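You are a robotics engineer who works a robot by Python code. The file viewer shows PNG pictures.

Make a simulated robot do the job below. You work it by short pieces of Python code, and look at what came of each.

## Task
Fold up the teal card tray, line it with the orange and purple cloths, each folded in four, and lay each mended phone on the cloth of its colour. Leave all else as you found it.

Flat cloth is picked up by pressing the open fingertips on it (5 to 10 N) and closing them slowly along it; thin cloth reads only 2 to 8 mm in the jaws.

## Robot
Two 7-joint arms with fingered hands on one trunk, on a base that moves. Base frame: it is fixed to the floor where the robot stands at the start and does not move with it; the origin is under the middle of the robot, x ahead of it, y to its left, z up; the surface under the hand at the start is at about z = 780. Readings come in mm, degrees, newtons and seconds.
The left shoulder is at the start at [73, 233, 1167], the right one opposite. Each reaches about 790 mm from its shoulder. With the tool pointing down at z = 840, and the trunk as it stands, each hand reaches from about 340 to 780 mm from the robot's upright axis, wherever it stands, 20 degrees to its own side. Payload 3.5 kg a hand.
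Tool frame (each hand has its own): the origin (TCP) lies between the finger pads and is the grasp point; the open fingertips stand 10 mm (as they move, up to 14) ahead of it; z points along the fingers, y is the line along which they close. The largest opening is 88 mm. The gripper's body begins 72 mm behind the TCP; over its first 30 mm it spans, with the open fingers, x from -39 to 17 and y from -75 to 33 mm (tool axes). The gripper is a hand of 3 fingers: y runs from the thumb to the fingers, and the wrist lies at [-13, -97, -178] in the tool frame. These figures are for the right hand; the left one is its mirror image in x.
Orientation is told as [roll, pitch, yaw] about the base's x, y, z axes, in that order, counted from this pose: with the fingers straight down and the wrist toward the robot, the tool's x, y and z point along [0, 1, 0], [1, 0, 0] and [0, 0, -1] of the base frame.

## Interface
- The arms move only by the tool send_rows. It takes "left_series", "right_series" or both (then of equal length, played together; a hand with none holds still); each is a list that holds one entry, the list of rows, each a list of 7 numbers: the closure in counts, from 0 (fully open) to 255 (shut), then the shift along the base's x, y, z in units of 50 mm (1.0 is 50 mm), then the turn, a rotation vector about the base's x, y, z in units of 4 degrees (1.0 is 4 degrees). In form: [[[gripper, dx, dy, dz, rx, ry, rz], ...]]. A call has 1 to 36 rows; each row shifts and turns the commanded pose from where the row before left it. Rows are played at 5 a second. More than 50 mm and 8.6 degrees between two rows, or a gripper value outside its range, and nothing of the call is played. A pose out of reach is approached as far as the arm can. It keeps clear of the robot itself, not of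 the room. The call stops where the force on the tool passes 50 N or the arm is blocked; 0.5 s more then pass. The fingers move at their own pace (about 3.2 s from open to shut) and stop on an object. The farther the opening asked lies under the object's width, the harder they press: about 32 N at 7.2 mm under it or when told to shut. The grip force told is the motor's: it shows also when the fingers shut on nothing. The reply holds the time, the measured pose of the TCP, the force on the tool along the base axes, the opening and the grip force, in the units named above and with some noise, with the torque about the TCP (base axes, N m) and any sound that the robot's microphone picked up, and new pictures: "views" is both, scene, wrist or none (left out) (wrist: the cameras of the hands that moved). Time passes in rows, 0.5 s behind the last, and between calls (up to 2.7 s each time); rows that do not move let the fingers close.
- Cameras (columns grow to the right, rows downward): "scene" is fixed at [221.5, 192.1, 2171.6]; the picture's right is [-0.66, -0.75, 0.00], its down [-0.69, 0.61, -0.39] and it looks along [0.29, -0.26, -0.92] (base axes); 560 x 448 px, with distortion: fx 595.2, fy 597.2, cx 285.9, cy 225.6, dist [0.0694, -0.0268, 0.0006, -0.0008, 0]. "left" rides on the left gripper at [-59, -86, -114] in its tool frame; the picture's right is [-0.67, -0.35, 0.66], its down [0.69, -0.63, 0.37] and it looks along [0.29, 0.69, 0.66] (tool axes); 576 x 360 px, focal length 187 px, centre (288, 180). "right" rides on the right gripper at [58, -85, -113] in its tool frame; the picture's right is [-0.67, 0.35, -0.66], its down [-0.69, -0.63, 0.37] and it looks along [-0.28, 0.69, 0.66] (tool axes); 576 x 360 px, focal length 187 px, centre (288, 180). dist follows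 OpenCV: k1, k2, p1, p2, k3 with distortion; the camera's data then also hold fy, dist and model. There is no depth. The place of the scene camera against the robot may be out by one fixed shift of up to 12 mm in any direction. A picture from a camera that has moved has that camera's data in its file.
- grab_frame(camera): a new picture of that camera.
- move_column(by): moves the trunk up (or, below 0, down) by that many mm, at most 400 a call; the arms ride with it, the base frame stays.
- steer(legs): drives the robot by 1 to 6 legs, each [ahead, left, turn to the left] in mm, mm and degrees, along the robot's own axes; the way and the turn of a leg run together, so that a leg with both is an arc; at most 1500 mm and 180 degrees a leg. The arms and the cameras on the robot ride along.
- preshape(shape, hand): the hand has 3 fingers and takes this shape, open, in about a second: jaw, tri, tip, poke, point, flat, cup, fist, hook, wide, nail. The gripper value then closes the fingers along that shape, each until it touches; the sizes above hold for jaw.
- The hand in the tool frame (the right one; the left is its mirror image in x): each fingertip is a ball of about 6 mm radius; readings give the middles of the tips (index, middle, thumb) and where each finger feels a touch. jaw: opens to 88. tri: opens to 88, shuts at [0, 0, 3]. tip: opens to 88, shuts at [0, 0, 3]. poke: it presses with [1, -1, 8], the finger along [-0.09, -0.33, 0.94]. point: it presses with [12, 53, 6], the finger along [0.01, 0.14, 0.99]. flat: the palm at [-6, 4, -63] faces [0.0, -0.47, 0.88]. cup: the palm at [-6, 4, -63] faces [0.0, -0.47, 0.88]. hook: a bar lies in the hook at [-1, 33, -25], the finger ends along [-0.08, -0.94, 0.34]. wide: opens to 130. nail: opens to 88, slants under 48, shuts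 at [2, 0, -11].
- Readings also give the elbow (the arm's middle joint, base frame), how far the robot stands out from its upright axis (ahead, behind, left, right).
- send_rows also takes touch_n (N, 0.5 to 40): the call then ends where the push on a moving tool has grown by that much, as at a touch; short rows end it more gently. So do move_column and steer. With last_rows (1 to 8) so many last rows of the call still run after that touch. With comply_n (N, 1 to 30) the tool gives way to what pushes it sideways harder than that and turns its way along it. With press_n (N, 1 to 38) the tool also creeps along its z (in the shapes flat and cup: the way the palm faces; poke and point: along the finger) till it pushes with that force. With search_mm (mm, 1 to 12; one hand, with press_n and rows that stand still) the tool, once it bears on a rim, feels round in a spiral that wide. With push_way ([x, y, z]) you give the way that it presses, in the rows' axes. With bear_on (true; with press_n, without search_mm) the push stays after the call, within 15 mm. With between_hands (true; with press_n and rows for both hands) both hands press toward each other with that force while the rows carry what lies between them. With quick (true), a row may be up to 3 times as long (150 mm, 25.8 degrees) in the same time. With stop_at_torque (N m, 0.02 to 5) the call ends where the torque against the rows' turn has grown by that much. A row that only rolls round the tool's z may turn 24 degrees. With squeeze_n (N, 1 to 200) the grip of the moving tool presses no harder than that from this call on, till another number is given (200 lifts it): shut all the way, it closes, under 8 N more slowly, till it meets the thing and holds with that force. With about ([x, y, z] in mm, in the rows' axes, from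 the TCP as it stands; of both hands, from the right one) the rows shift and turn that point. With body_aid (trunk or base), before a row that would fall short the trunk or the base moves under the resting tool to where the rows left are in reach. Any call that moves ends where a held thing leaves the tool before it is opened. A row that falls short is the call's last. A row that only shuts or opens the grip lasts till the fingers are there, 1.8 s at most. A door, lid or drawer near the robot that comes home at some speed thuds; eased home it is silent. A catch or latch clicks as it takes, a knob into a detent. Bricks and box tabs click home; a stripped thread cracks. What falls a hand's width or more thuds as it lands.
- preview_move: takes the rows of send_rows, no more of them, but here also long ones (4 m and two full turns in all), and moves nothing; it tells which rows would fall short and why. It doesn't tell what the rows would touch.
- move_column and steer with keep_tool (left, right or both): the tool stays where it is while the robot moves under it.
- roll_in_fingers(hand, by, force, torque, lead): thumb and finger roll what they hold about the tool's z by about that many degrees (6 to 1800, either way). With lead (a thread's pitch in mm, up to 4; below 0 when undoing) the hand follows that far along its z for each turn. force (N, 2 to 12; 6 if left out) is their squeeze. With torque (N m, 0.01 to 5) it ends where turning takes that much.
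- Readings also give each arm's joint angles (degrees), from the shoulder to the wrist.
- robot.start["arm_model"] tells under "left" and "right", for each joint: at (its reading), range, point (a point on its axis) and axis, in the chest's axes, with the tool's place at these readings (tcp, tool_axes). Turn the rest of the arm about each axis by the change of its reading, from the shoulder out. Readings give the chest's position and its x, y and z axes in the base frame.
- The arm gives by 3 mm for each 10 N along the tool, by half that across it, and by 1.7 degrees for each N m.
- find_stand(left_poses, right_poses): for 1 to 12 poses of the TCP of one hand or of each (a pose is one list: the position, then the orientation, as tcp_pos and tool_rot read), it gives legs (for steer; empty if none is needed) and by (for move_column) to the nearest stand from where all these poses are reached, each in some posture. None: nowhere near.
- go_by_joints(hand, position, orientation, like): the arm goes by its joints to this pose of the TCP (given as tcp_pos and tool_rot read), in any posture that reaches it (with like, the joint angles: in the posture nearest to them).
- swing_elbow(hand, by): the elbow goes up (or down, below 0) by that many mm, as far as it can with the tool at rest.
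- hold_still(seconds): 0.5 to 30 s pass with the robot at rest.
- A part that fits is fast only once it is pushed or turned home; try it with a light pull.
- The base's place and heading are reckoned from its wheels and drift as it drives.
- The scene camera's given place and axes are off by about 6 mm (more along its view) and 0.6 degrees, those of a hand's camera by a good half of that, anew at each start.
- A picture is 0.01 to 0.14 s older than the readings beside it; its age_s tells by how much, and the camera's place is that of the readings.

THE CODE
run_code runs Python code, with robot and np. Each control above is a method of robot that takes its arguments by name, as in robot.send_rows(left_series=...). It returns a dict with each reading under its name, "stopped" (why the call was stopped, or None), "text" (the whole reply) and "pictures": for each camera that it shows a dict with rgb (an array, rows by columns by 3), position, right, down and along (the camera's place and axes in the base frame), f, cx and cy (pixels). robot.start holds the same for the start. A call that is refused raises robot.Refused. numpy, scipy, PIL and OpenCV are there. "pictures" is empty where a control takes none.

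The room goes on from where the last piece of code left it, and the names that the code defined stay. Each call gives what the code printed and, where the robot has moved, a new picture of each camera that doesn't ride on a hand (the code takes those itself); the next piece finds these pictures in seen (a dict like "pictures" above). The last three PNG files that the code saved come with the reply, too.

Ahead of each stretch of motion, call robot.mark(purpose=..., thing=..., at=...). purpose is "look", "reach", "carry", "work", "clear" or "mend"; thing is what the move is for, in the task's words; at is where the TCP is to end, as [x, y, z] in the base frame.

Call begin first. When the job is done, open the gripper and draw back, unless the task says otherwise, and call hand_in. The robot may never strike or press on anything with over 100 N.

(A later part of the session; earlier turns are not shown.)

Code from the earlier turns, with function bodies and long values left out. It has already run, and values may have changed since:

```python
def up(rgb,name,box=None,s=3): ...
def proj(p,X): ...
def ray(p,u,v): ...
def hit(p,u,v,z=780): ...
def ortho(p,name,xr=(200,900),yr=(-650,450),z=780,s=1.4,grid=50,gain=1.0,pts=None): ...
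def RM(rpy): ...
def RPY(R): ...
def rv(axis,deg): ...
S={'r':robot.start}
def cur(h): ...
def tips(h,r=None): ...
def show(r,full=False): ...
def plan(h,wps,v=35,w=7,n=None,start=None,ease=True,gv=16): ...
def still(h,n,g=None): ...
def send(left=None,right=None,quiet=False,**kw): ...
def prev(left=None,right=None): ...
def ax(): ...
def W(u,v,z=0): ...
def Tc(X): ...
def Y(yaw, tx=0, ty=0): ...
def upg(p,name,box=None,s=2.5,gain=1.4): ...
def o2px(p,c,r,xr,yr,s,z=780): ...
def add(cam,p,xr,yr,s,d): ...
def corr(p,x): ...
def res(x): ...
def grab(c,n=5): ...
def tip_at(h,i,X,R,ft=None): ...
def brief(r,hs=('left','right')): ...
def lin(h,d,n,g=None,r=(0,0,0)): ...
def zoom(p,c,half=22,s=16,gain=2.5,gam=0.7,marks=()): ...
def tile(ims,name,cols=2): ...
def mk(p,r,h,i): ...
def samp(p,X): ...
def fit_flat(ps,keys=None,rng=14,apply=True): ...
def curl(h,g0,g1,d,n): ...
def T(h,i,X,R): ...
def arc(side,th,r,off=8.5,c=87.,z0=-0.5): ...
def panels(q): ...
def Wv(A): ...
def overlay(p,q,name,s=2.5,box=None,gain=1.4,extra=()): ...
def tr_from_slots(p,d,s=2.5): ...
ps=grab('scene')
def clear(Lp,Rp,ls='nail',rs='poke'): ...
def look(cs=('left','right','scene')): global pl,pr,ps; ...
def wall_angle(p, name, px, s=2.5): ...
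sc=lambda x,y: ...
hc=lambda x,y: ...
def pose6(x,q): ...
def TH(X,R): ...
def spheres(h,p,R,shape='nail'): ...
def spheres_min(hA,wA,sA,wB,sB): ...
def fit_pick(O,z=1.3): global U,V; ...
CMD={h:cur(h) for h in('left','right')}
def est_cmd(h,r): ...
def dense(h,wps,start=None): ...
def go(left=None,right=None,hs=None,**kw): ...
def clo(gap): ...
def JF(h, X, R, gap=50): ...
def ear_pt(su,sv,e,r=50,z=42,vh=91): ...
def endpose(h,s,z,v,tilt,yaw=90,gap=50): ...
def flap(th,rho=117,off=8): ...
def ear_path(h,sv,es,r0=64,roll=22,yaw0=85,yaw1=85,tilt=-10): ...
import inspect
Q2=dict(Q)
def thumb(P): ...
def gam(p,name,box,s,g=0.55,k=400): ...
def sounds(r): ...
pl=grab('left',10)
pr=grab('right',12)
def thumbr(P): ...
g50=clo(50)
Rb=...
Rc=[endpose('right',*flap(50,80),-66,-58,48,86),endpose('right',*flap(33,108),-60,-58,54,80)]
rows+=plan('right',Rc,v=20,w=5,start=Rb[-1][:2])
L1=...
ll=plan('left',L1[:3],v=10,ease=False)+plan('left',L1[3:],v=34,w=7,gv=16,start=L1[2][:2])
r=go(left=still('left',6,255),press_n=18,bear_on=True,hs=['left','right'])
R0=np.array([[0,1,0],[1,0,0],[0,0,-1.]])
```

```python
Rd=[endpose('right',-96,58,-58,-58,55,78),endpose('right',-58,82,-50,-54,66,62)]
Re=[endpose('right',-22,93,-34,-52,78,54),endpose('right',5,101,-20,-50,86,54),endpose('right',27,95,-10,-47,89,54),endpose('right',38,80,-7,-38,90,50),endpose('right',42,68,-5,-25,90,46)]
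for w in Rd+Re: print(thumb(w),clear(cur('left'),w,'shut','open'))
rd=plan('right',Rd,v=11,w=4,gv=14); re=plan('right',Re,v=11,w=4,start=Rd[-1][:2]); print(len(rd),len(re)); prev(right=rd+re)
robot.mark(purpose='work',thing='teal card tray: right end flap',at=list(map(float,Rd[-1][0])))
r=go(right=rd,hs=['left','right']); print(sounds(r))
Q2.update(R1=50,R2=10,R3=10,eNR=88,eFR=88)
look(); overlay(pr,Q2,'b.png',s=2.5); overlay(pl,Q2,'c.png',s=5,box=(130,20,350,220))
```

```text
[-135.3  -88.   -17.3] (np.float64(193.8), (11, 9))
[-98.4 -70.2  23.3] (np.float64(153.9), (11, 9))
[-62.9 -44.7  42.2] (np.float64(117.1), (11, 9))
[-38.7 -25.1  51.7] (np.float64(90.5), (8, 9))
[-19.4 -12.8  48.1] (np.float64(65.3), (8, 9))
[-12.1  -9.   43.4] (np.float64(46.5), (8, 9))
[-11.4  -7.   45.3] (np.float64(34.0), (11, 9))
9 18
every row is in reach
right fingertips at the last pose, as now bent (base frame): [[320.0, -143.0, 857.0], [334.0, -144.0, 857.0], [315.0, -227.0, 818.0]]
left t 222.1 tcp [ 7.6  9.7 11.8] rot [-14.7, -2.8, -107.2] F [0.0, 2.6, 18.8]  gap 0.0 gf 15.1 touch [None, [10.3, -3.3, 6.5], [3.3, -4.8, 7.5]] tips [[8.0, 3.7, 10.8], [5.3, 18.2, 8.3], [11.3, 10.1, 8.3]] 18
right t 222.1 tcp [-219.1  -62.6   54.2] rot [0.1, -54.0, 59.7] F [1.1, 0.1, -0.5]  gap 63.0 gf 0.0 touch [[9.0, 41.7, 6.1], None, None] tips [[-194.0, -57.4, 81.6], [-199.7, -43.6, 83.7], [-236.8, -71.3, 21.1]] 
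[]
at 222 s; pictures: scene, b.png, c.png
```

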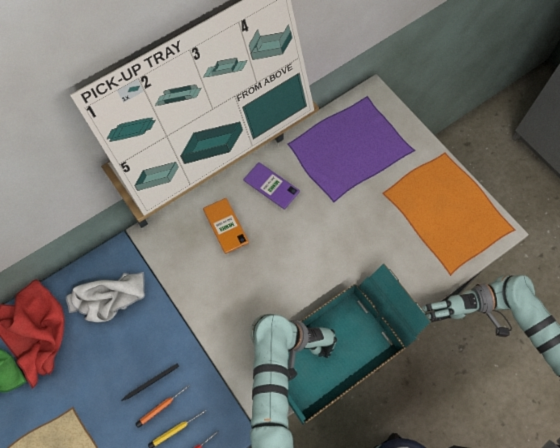

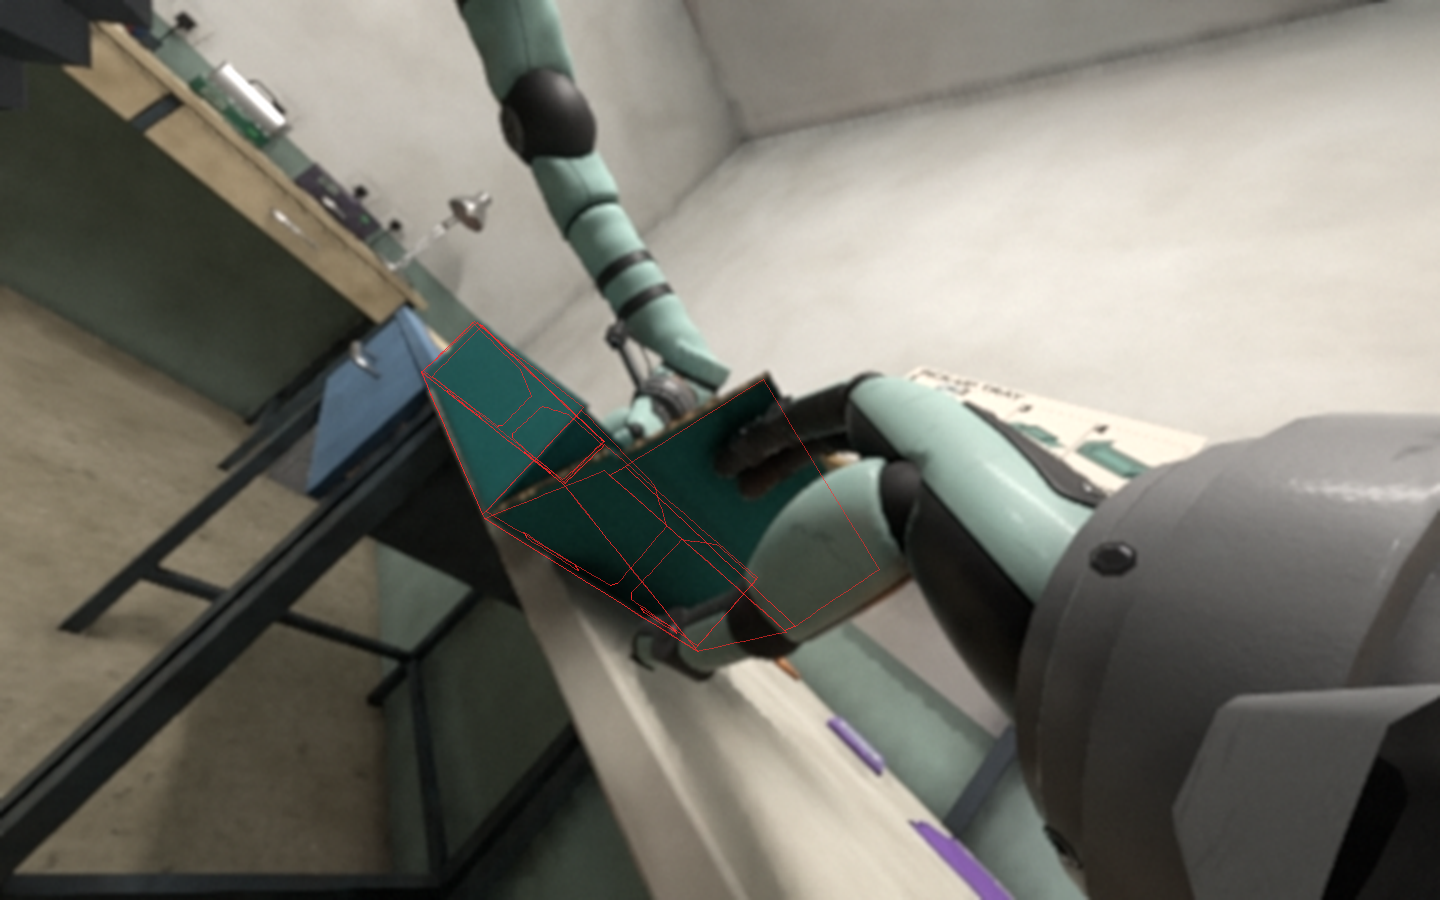

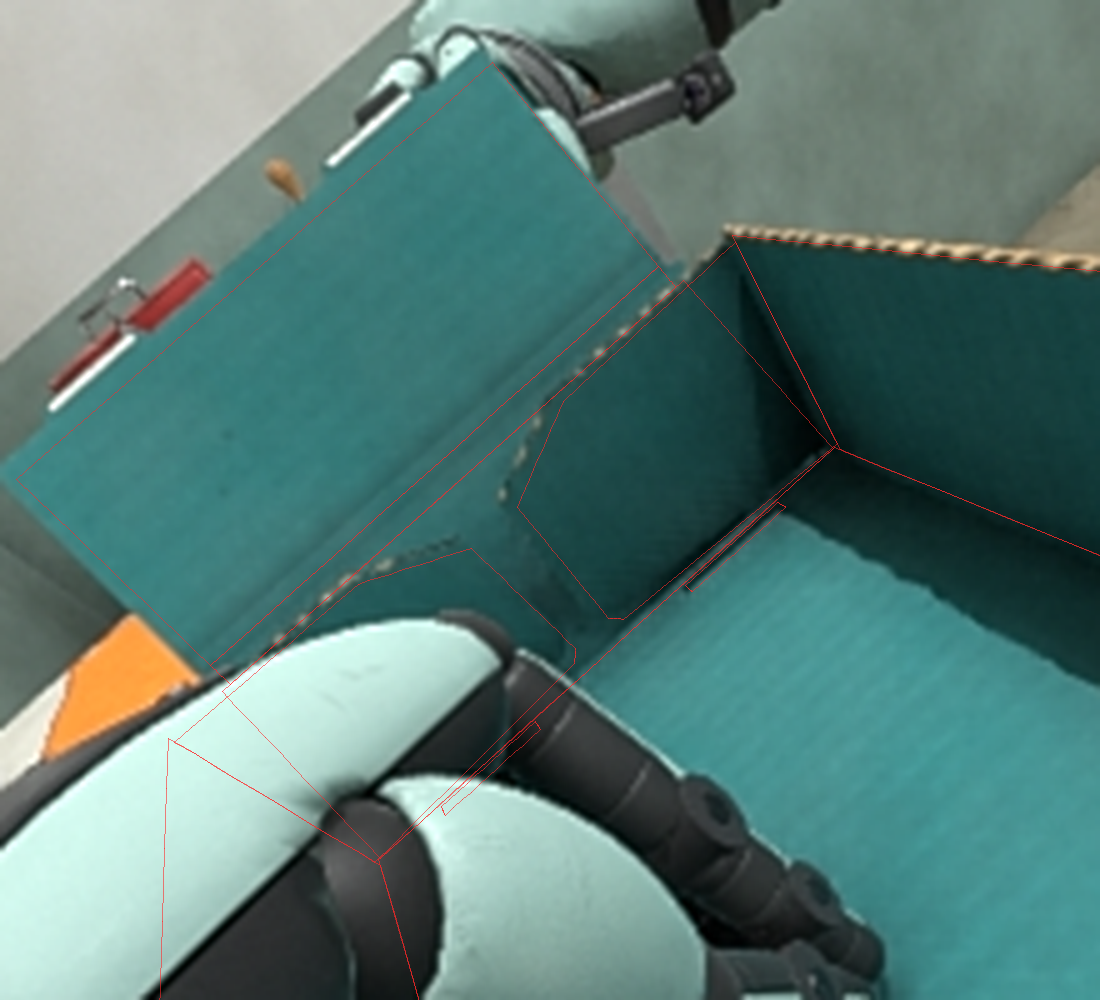

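```python
re=plan('right',Re,v=13,w=4.5); print(len(re))
robot.mark(purpose='work',thing='teal card tray: right inner wall',at=list(map(float,Re[-1][0])))
r=go(right=re,hs=['left','right']); print(sounds(r))
Q2.update(R1=90,R2=50,R3=45,eNR=90,eFR=90)
look(); overlay(pr,Q2,'b.png',s=2.5); overlay(pl,Q2,'c.png',s=5,box=(130,20,350,220))
```

```text
15
left t 225.4 tcp [ 7.6  9.7 11.8] rot [-14.6, -2.8, -107.2] F [3.1, 2.1, 18.2]  gap 0.0 gf 15.2 touch [None, [10.4, -2.5, 5.6], [2.1, -3.9, 6.7]] tips [[8.0, 3.7, 10.8], [5.3, 18.2, 8.3], [11.3, 10.1, 8.3]] 18
right t 225.4 tcp [-125.    -7.2   60.1] rot [-0.3, -25.1, 83.9] F [-0.7, 0.9, 2.8]  gap 47.7 gf 0.0 touch [None, [-9.0, 28.7, 9.9], None] tips [[-97.4, -12.1, 69.7], [-97.0, 3.3, 70.6], [-151.1, -6.8, 44.9]] 
[]
at 225 s; pictures: scene, b.png, c.png
```

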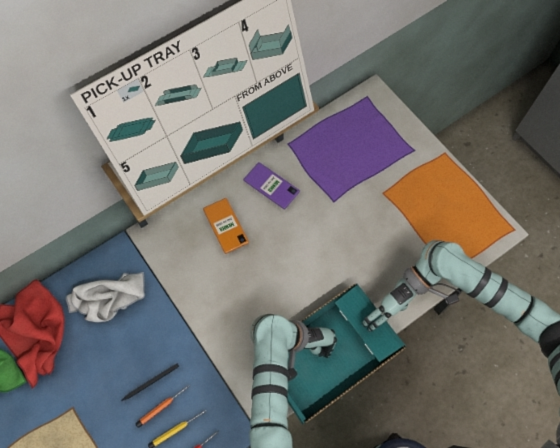

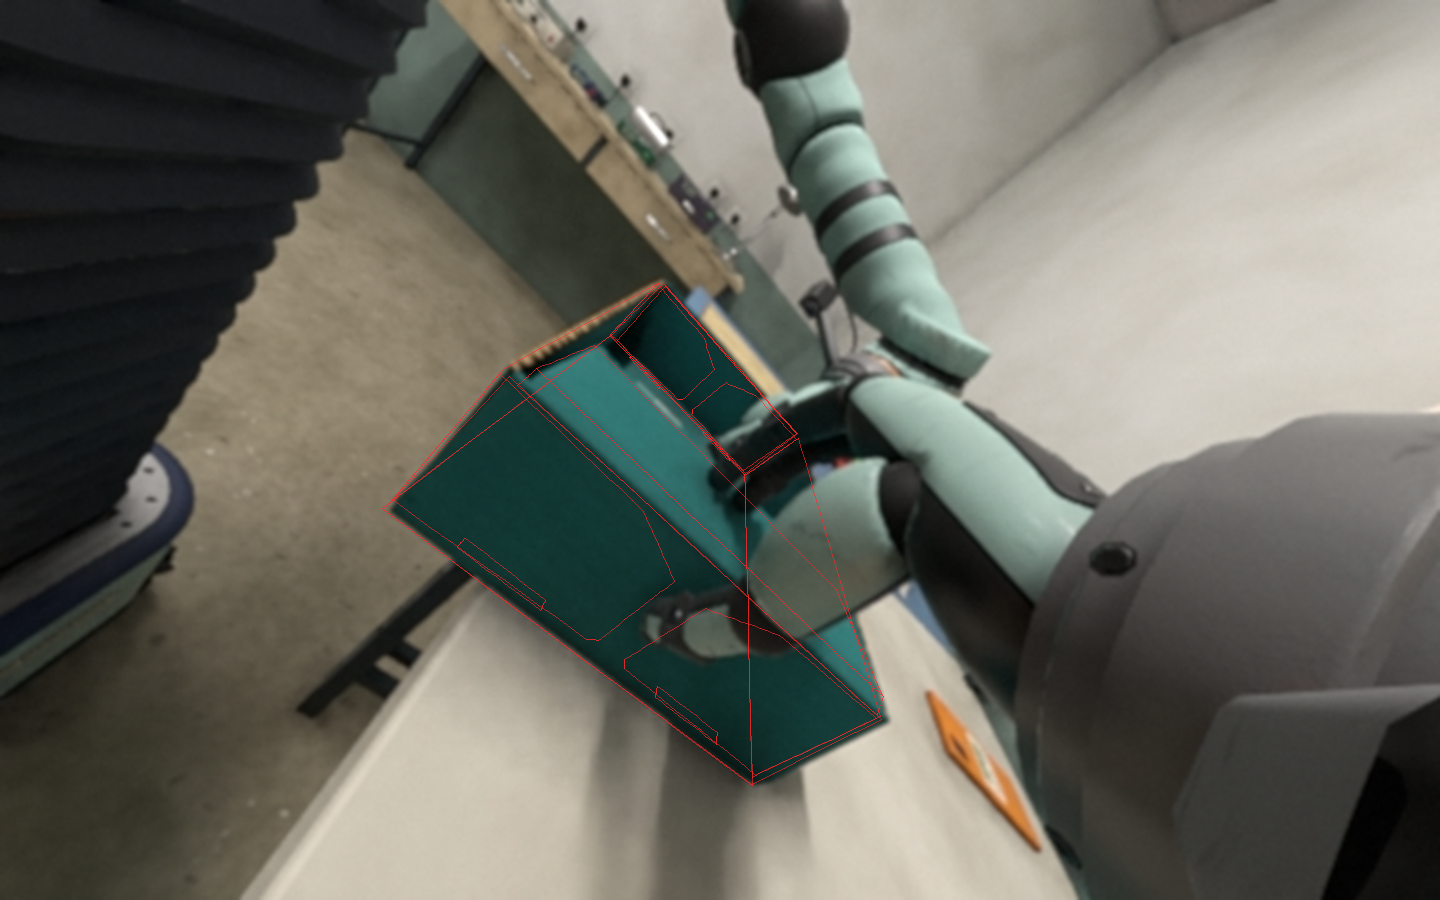

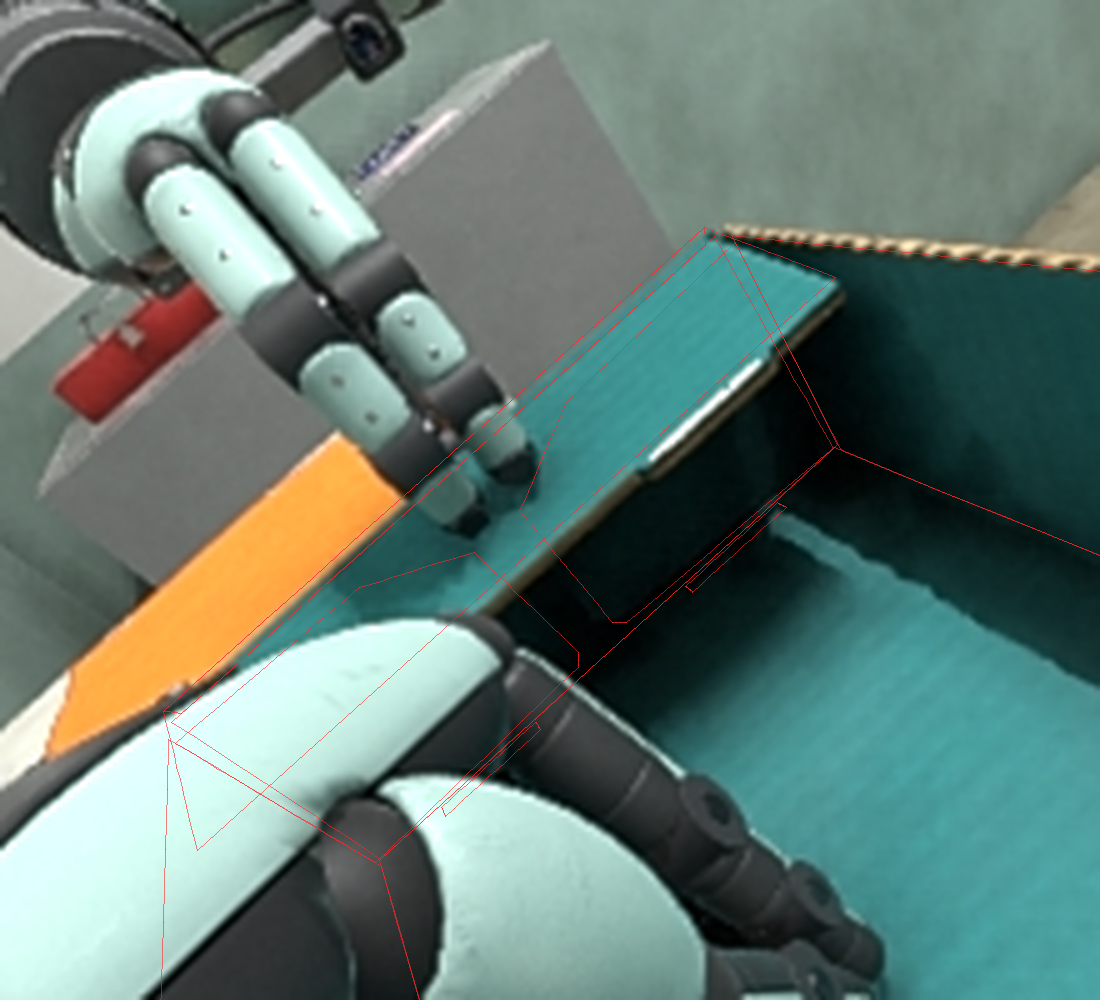

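```python
Rf=[endpose('right',44,49,-5,-9,90,41),endpose('right',40,33,-4,-3,90,36),endpose('right',30,19,-4,-4,90,26)]
for w in Rf: print(thumb(w),Tc(w[0]),clear(cur('left'),w,'shut','open'),clear(cur('left'),w,'shut','shut'))
rf=plan('right',Rf,v=8,w=4,gv=8); 
Rg=[(W(-135,-5,18),Y(90,-6),250)]
rg=plan('right',Rg,v=1.6,w=2.5,gv=16,ease=False,start=Rf[-1][:2])
for i,q in enumerate(rg): q[0]=float(np.interp(i+1,[0,len(rg)],[Rf[-1][2],250]))
print(len(rf),len(rg)); prev(right=rf+rg)
robot.mark(purpose='work',thing='teal card tray: right inner wall, tabs into slots',at=list(map(float,Rg[-1][0])))
r=go(right=rf+rg+still('right',4,250),hs=['left','right'],squeeze_n=30); print(sounds(r))
Q2.update(R1=90,R2=70,R3=110,eNR=90,eFR=90)
look(); upg(pr,'b.png',s=2.5); upg(pl,'c.png',s=5,box=(130,20,350,220))
```

```text
[-8.7 -7.  42.7] [-121.3   -7.    48.8] (np.float64(25.2), (11, 9)) (np.float64(51.0), (11, 10))
[-8.  -6.  32.5] [-122.7   -6.    35.7] (np.float64(21.8), (11, 10)) (np.float64(45.1), (11, 11))
[-8.  -6.  18.3] [-127.7   -6.    21.7] (np.float64(28.6), (11, 10)) (np.float64(47.3), (11, 11))
12 8
every row is in reach
right fingertips at the last pose, as now bent (base frame): [[318.0, -167.0, 798.0], [333.0, -168.0, 798.0], [317.0, -226.0, 792.0]]
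left t 230.7 tcp [ 7.9  9.2 11.8] rot [-14.5, -2.9, -107.2] F [4.4, 1.4, 17.2] [4.33, 0.05, 16.76] gap 0.0 gf 14.4 touch [None, [10.3, -3.6, 6.0], [3.4, -3.5, 6.2]] tips [[8.3, 3.2, 10.8], [5.7, 17.7, 8.3], [11.6, 9.7, 8.3]] 18
right t 230.7 tcp [-132.7   -7.    20.7] rot [-0.2, -6.0, 84.1] F [-4.3, 5.3, 8.9] [-2.39, 7.65, 10.03] gap 22.2 gf 30.0 touch [[0.1, 14.4, 1.5], [-9.2, 13.9, 2.3], [-1.0, -8.2, 0.8]] tips [[-116.4, -6.8, 20.7], [-115.7, 2.7, 19.5], [-143.2, -5.8, 18.6]] 
[]
at 231 s; pictures: scene, b.png, c.png
```

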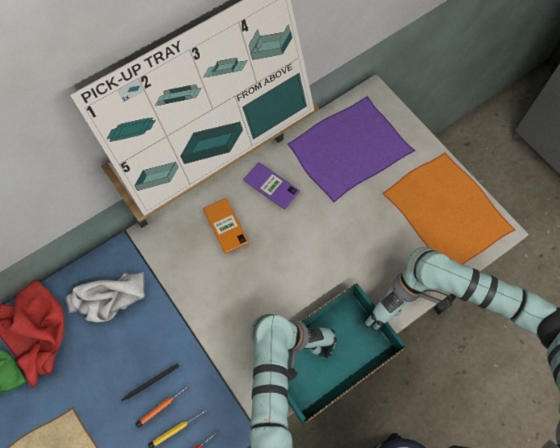

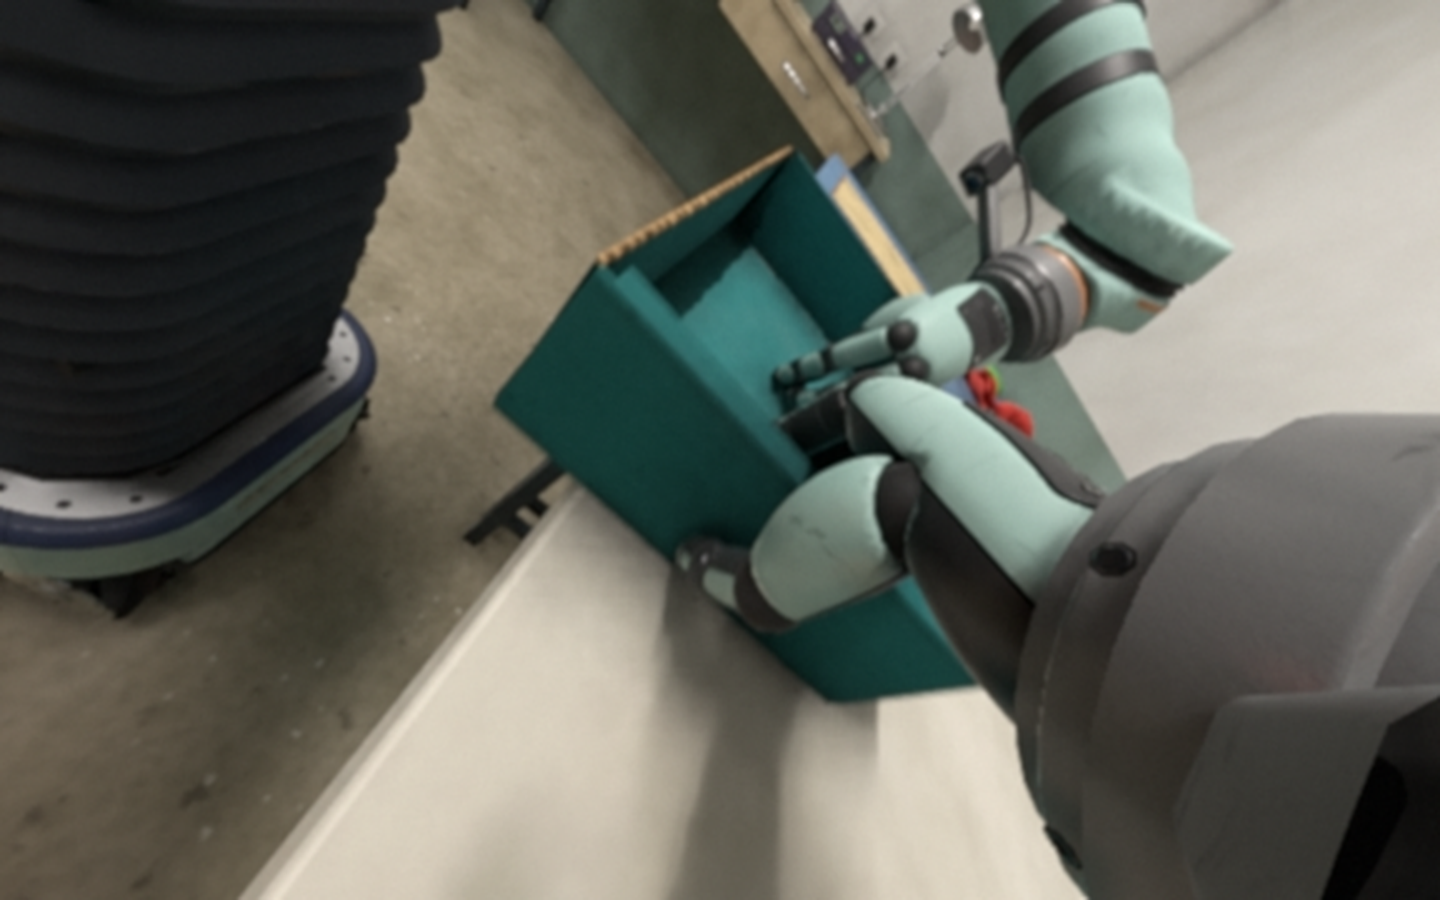

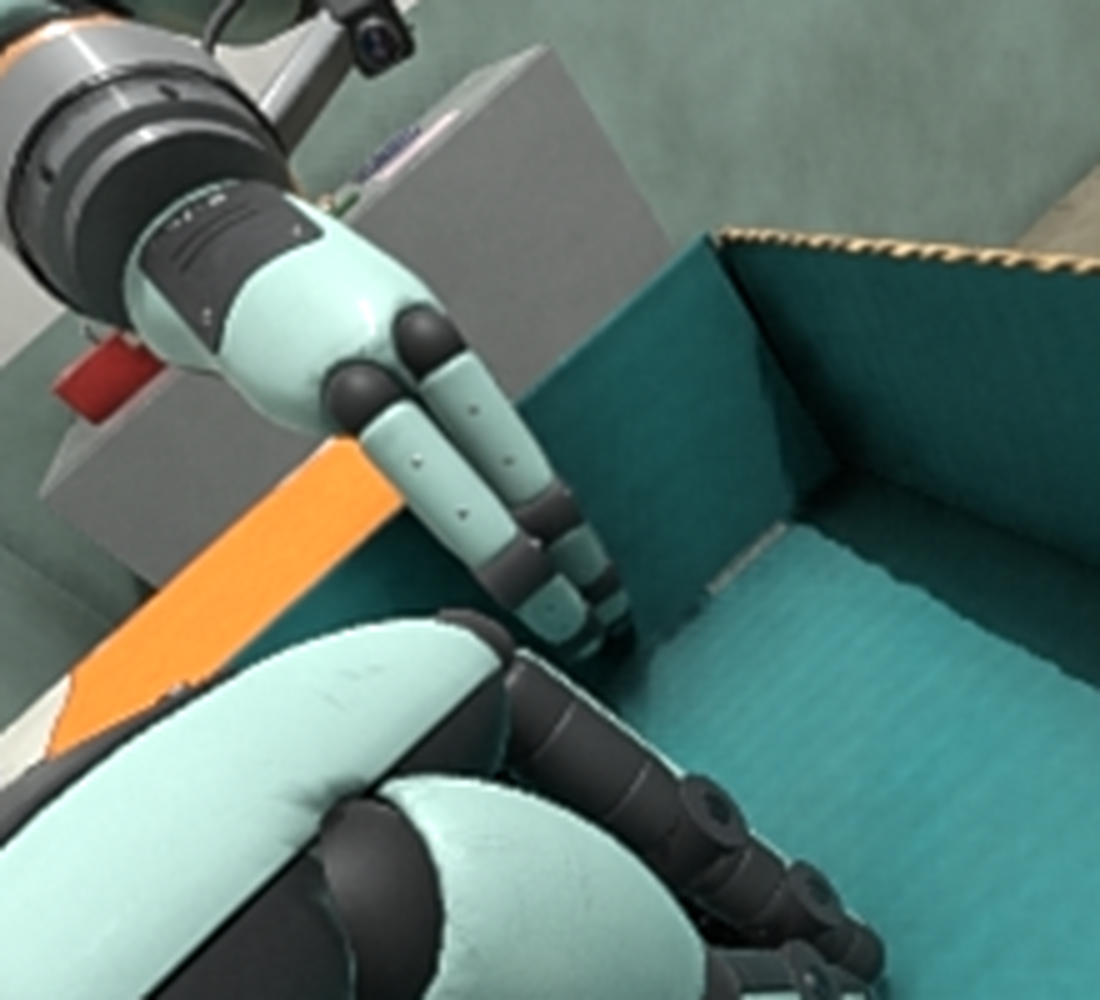

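```python
Rg=[(W(-135,-5,23),Y(90,-9),255)]
rg=plan('right',Rg,v=1.7,w=2.5,gv=16,ease=False)
robot.mark(purpose='work',thing='teal card tray: right inner wall, tabs into slots',at=list(map(float,Rg[-1][0])))
r=go(right=rg+still('right',3,255),hs=['left','right'],squeeze_n=32); print(sounds(r))
look(); upg(pl,'c.png',s=5,box=(130,20,350,220))
```

```text
cmd off by [1.6 0.6 2.5]
left t 232.8 tcp [ 7.3  9.2 11.4] rot [-14.7, -2.8, -107.2] F [-1.1, 2.5, 17.8] [-0.52, 2.01, 18.68] gap 0.0 gf 15.0 touch [None, [10.0, -2.8, 4.7], None] tips [[4.8, 5.9, 9.7], [6.7, 18.9, 8.5], [10.3, 10.3, 8.7]] 18
right t 232.8 tcp [-136.6   -5.6   20.5] rot [-0.3, -8.8, 83.6] F [1.0, -1.2, 1.0] [0.65, -0.77, 0.99] gap 11.8 gf 32.0 touch [[3.6, 6.1, 1.7], [-8.7, 6.5, 0.6], [0.7, -2.9, 0.7]] tips [[-128.1, -9.4, 19.7], [-126.5, 3.2, 20.3], [-143.2, -7.0, 19.4]] 
[]
at 233 s; pictures: scene, c.png
```

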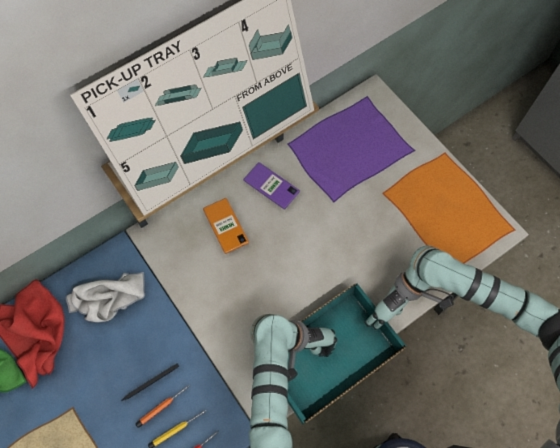

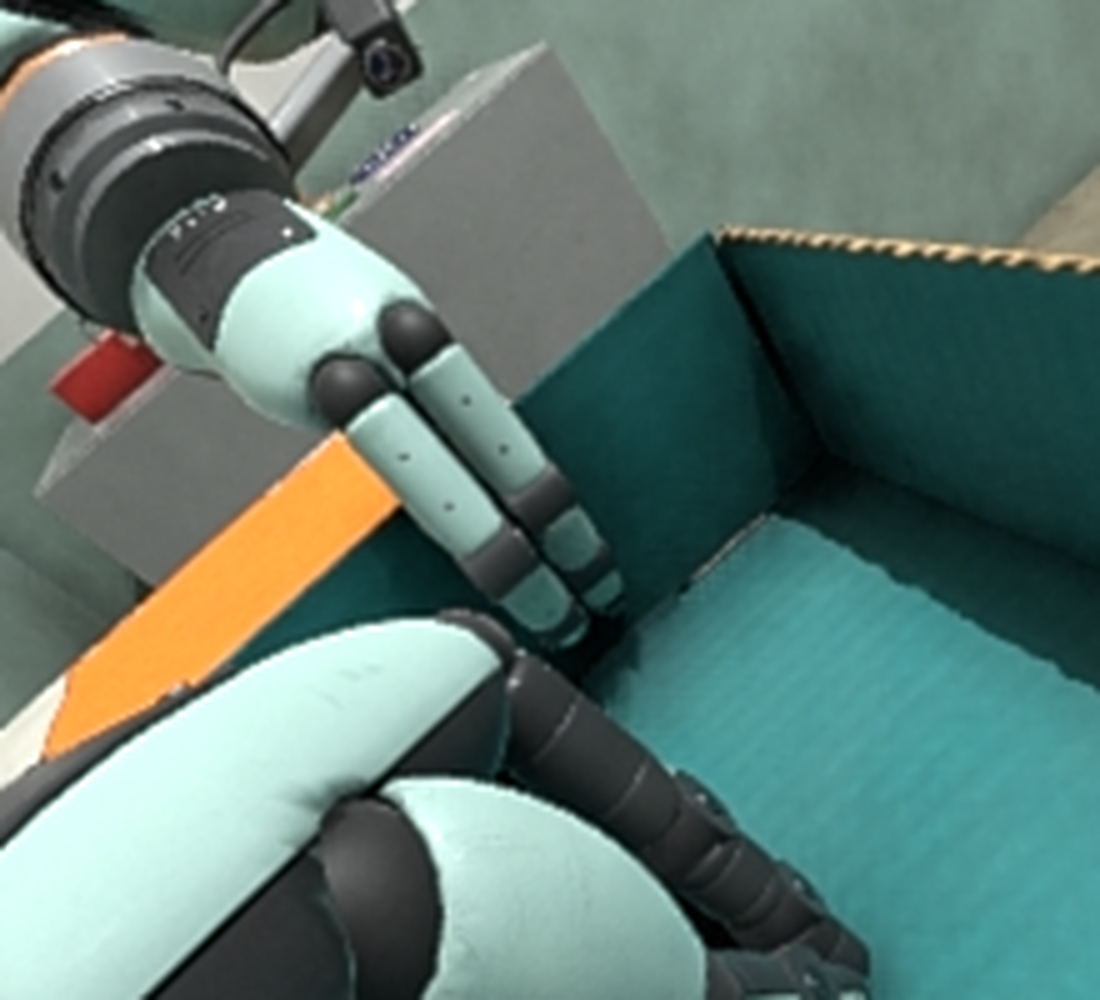

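```python
CMD['left']=est_cmd('left',S['r'])
Rl=Y(-88,-15,-6)
rp=(W(-136.5,-5.5,16.5),Y(90,2),255)
Lw=[(W(5,14,40),Y(-98,-5,-12),255),(W(-50,52,90),Rl,255),(W(-115,64,94),Rl,255),(W(-131.5,64,84),Rl,255)]
print([clear(w,rp,'shut','shut') for w in Lw],[clear(w,cur('right'),'shut','shut') for w in Lw])
ll=plan('left',Lw,v=28,w=5); rr=plan('right',[rp],v=1.5,w=2.5); print(len(ll),len(rr)); prev(left=ll,right=rr)
robot.mark(purpose='reach',thing='teal card tray: right rim',at=list(map(float,Lw[-1][0])))
r=go(left=ll,right=rr,squeeze_n=20); print(sounds(r))
```

```text
[(np.float64(54.0), (11, 8)), (np.float64(37.8), (10, 1)), (np.float64(19.9), (9, 1)), (np.float64(16.7), (11, 3))] [(np.float64(61.6), (11, 11)), (np.float64(49.5), (10, 1)), (np.float64(21.7), (10, 1)), (np.float64(18.4), (10, 1))]
10 7
left hand would fall short: row 9, 10 (row 9: the arm is stretched; short by 4.0 mm and 0.0 degrees; the last pose is in reach with the trunk moved by -100.0 mm; with body_aid the robot looks for a place from which the rows are in reach)
left fingertips at the last pose, as now bent (base frame): [[386.0, -203.0, 862.0], [399.0, -199.0, 862.0], [390.0, -197.0, 861.0]]
right fingertips at the last pose, as now bent (base frame): [[317.0, -187.0, 797.0], [330.0, -188.0, 798.0], [318.0, -203.0, 799.0]]
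  cmd off by [-10.6  -0.8  -5.7]
left t 235.3 tcp [-120.9   64.8   89.7] rot [-6.6, -15.1, -94.0] F [1.0, 2.5, 0.0]  gap 0.0 gf 3.1 touch None tips [[-123.4, 57.7, 87.9], [-123.5, 74.3, 86.7], [-118.0, 65.6, 87.6]] 
right t 235.3 tcp [-134.9   -4.4   20.2] rot [0.1, 1.5, 83.7] F [1.9, 1.3, 6.9]  gap 10.0 gf 20.2 touch [[7.5, 4.8, 1.9], [-9.6, 5.9, 2.4], [1.4, -5.4, 1.6]] tips [[-127.3, -12.6, 19.0], [-124.5, 4.1, 17.6], [-143.0, -4.6, 19.0]] 
  >> ['left hand out of reach, approached as far as the arm can: row 9 (row 9: the arm is stretched; short by 4.0 mm and 0.0 degrees)']
[]
at 235 s; pictures: scene
```

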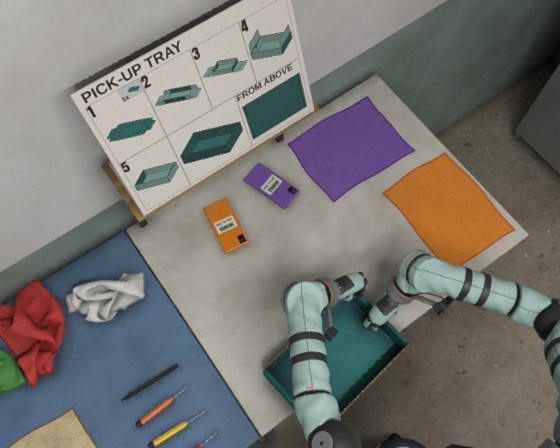

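```python
look(); overlay(ps,Q2,'a.png',s=4.5,box=(190,210,490,448),gain=1.0); overlay(pr,Q2,'b.png',s=2.5); overlay(pl,Q2,'c.png',s=2.5)
```

```text
at 235 s; pictures: a.png, b.png, c.png
```

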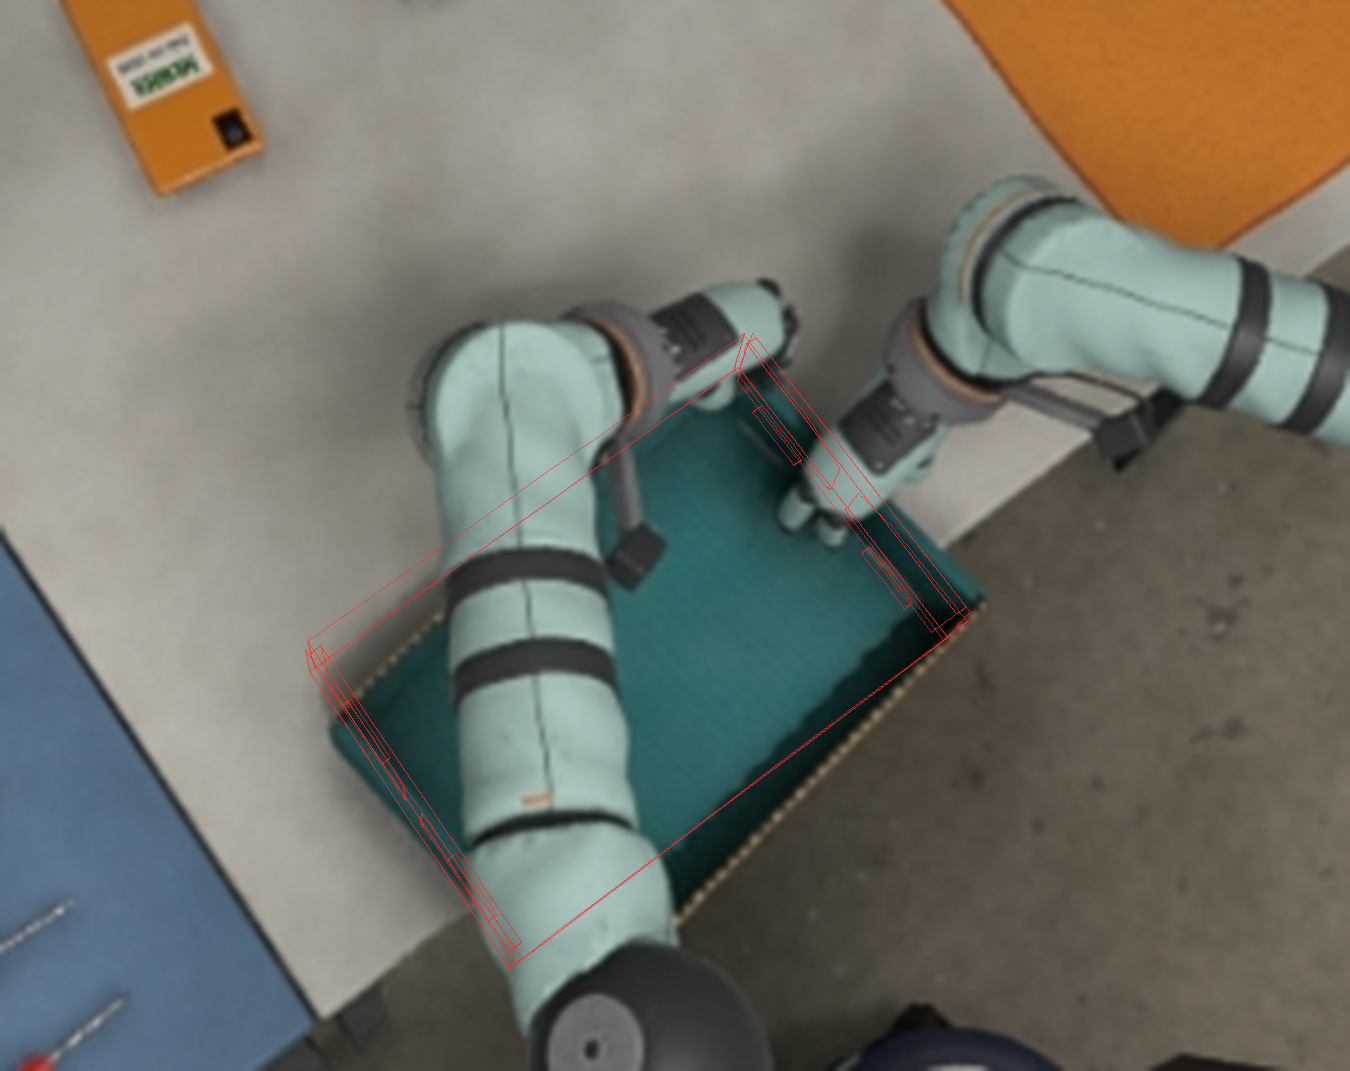

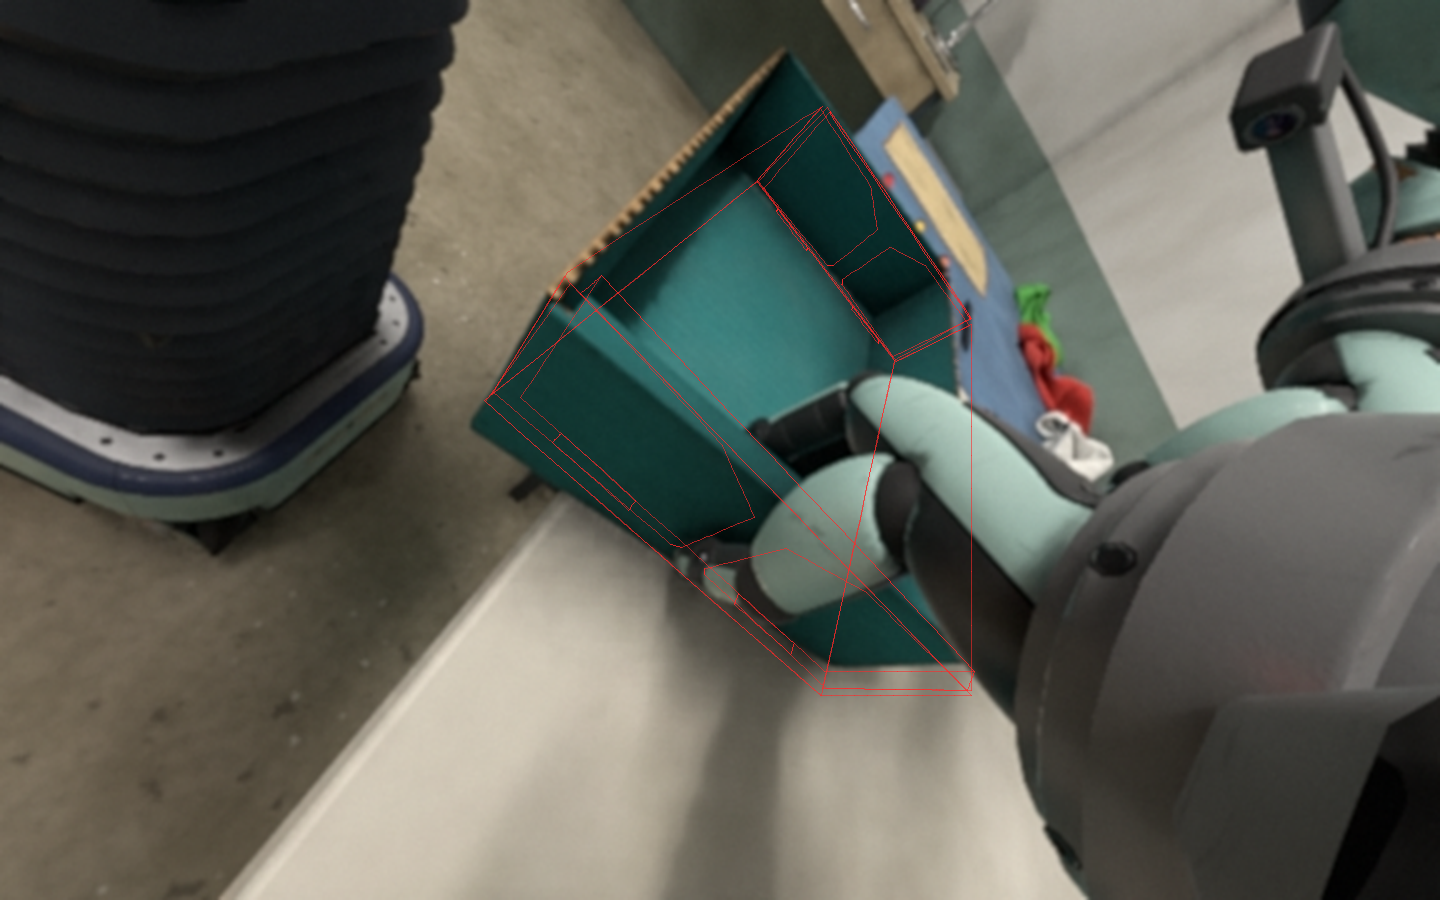

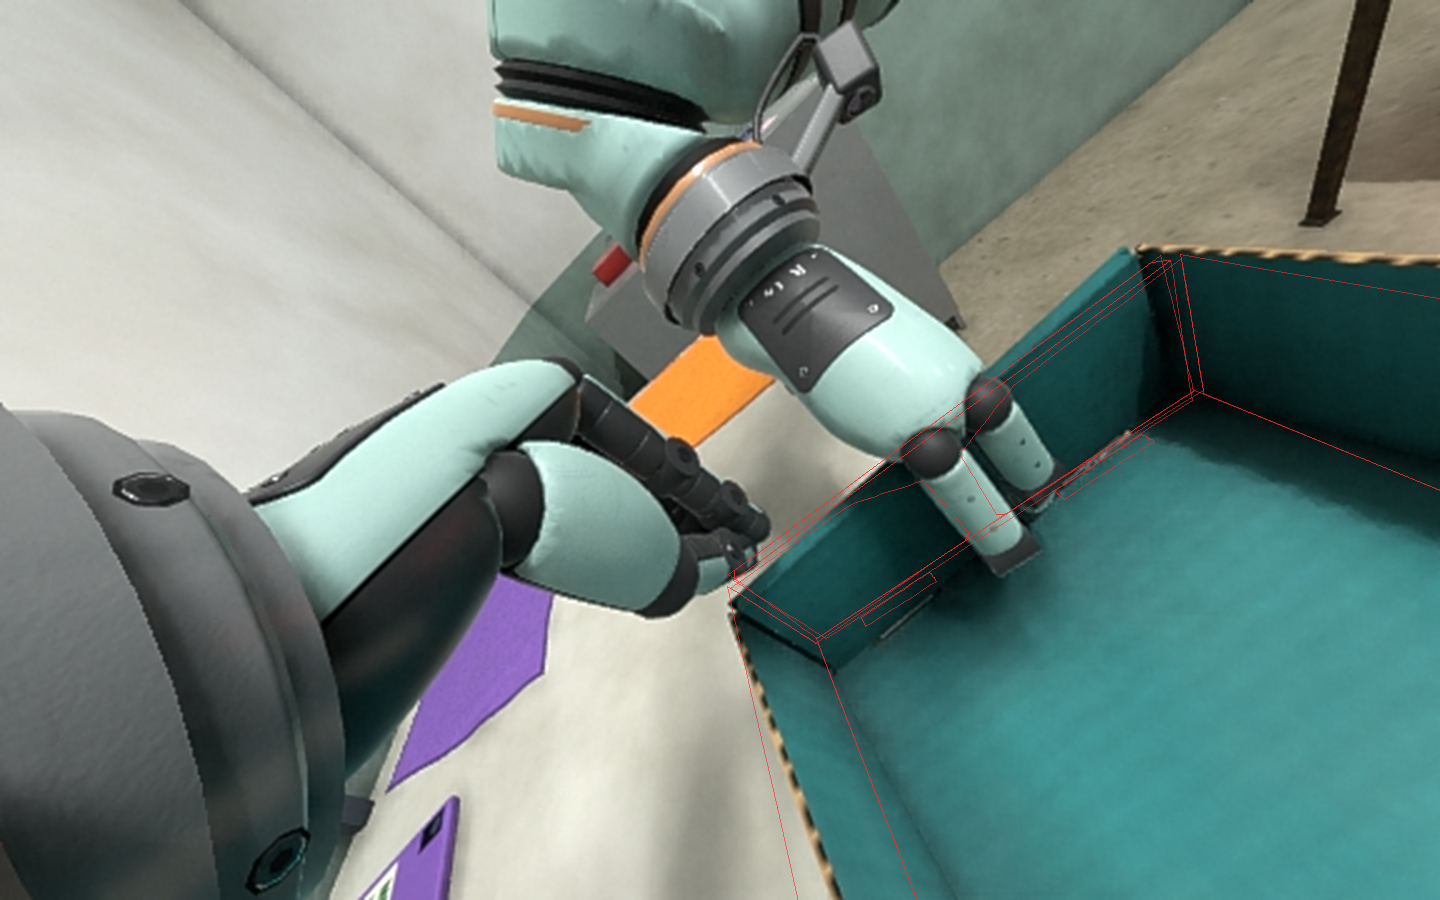

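```python
fit_pick([(pl,(-135.3,-88,61),hc(1140,248),1),(pl,(-135.3,88,61),hc(733,610),1),(pr,(-135.3,-88,61),hc(553,294),1),(pr,(135.3,-88,61),hc(785,48),.5),(ps,(138.5,86.5,63),sc(328,735),.7),(pr,(-140,-86.5,-1),hc(471,425),1)])
print(Tc(tips('left')),Tc(cur('left')[0]),Tc(tips('right')))
overlay(pl,Q2,'c.png',s=2.5)
Lw=[(W(-131,60,82),Y(-92,-18,-4),255),(W(-131,60,69),Y(-92,-18,-4),255)]
print([clear(w,cur('right'),'shut','shut') for w in Lw]); print(Lw[0][0],cur('left')[0],RPY(Lw[0][1]))
ll=plan('left',Lw,v=4,w=3); prev(left=ll)
```

```text
{'C': array([322. , -58.2, 781. ]), 'a': np.float64(1.8564345507126712)} [-2.6 -4.2  1.3 -5.1 -0.1  0.6 -0.5  8.6 -0.4  0.5  0.9  0.8]
[[-135.4   58.1   87.9]
 [-137.9   74.5   86.7]
 [-131.2   66.6   87.6]] [-133.9   65.5   89.7] [[-129.4  -12.    19. ]
 [-128.9    4.9   17.6]
 [-146.1   -6.3   19. ]]
[(np.float64(12.0), (10, 1)), (np.float64(11.7), (10, 1))]
[ 386.2 -187.1  863. ] [ 391.8 -189.9  870.7] [ -4.  -18.  -90.1]
every row is in reach
left fingertips at the last pose, as now bent (base frame): [[377.0, -187.0, 848.0], [394.0, -188.0, 847.0], [385.0, -183.0, 848.0]]
at 235 s; pictures: scene, c.png
```

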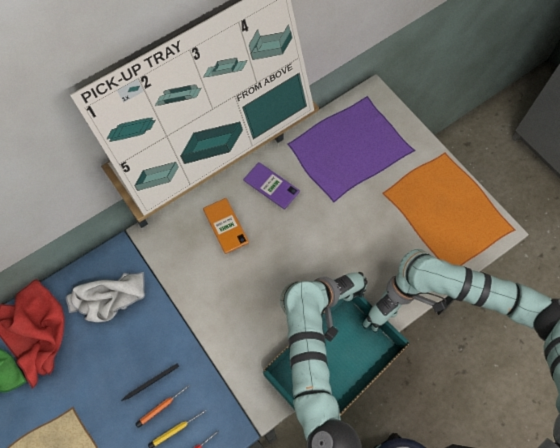

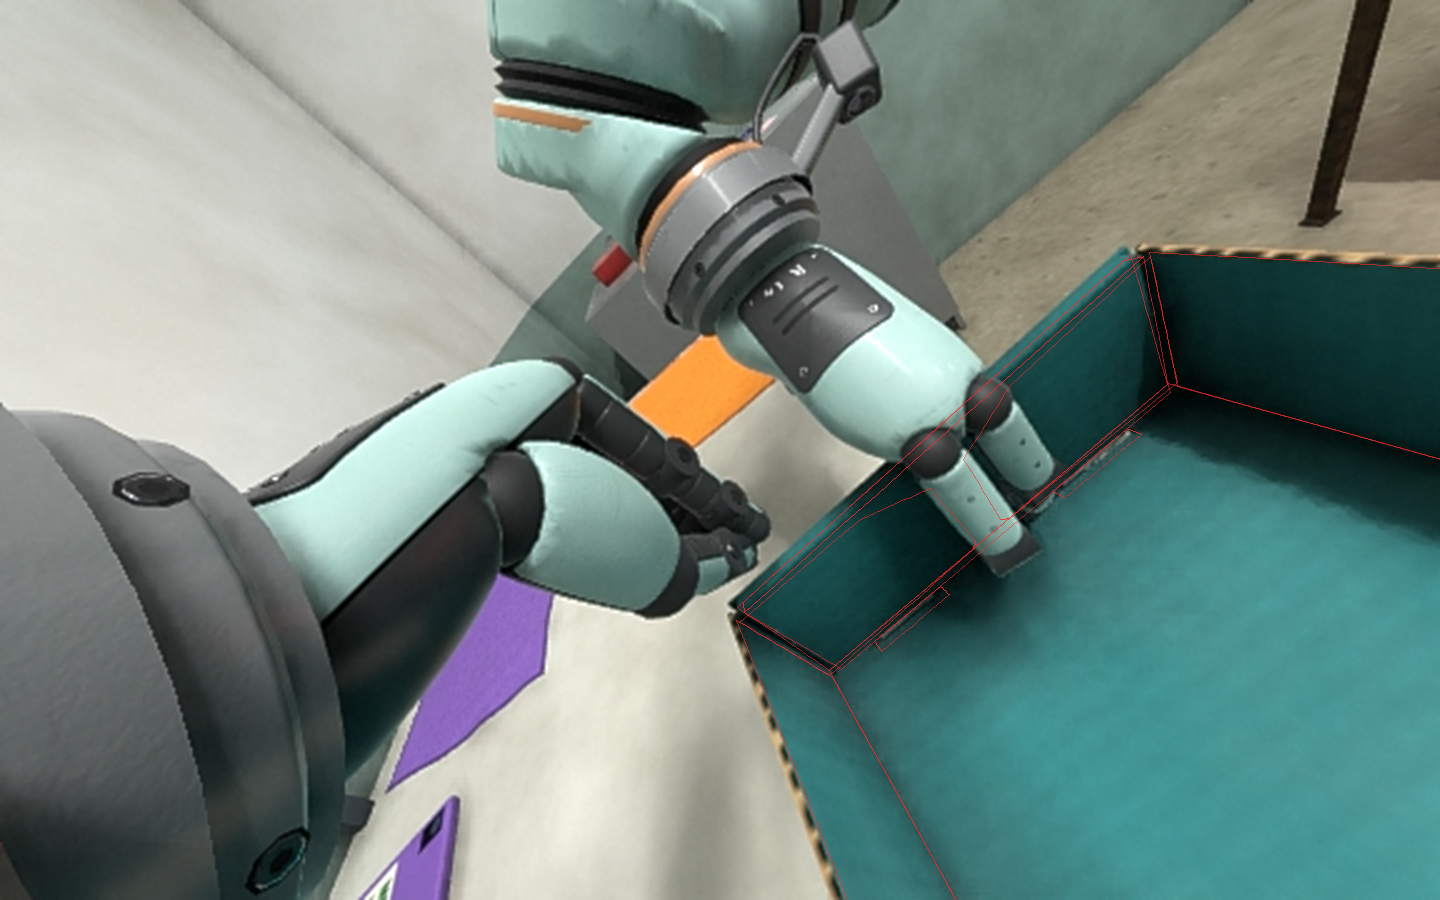

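```python
Lw=[(W(-131.3,62,82),Y(-93,-18,-5),255),(W(-131.3,62,69),Y(-93,-18,-5),255)]
ll=plan('left',Lw,v=4,w=3); p_=prev(left=ll)
assert 'every row' in p_['text']
robot.mark(purpose='work',thing='teal card tray: right rim, tabs into slots',at=list(map(float,W(-131.3,62,73))))
r=go(left=ll,hs=['left','right']); print(sounds(r))
look(); upg(pr,'b.png',s=2.5); upg(pl,'c.png',s=2.5)
```

```text
every row is in reach
left fingertips at the last pose, as now bent (base frame): [[379.0, -187.0, 848.0], [396.0, -189.0, 847.0], [387.0, -183.0, 848.0]]
left t 237.3 tcp [-129.8   60.6   72.1] rot [-4.8, -18.2, -91.0] F [1.5, 2.3, 8.3]  gap 0.0 gf 3.1 touch [[-3.8, 1.8, 6.4], None, None] tips [[-130.1, 52.9, 70.0], [-131.7, 70.2, 69.0], [-126.1, 63.6, 69.2]] 
right t 237.3 tcp [-138.1   -6.4   19.9] rot [0.2, 1.6, 83.9] F [-1.7, 0.6, 6.3]  gap 10.7 gf 20.0 touch [[3.2, 4.8, 1.9], [-9.5, 6.4, 1.7], [0.6, -4.8, 0.7]] tips [[-130.8, -8.3, 17.4], [-129.6, 3.5, 17.1], [-146.1, -6.5, 18.8]] 
[]
at 237 s; pictures: scene, b.png, c.png
```

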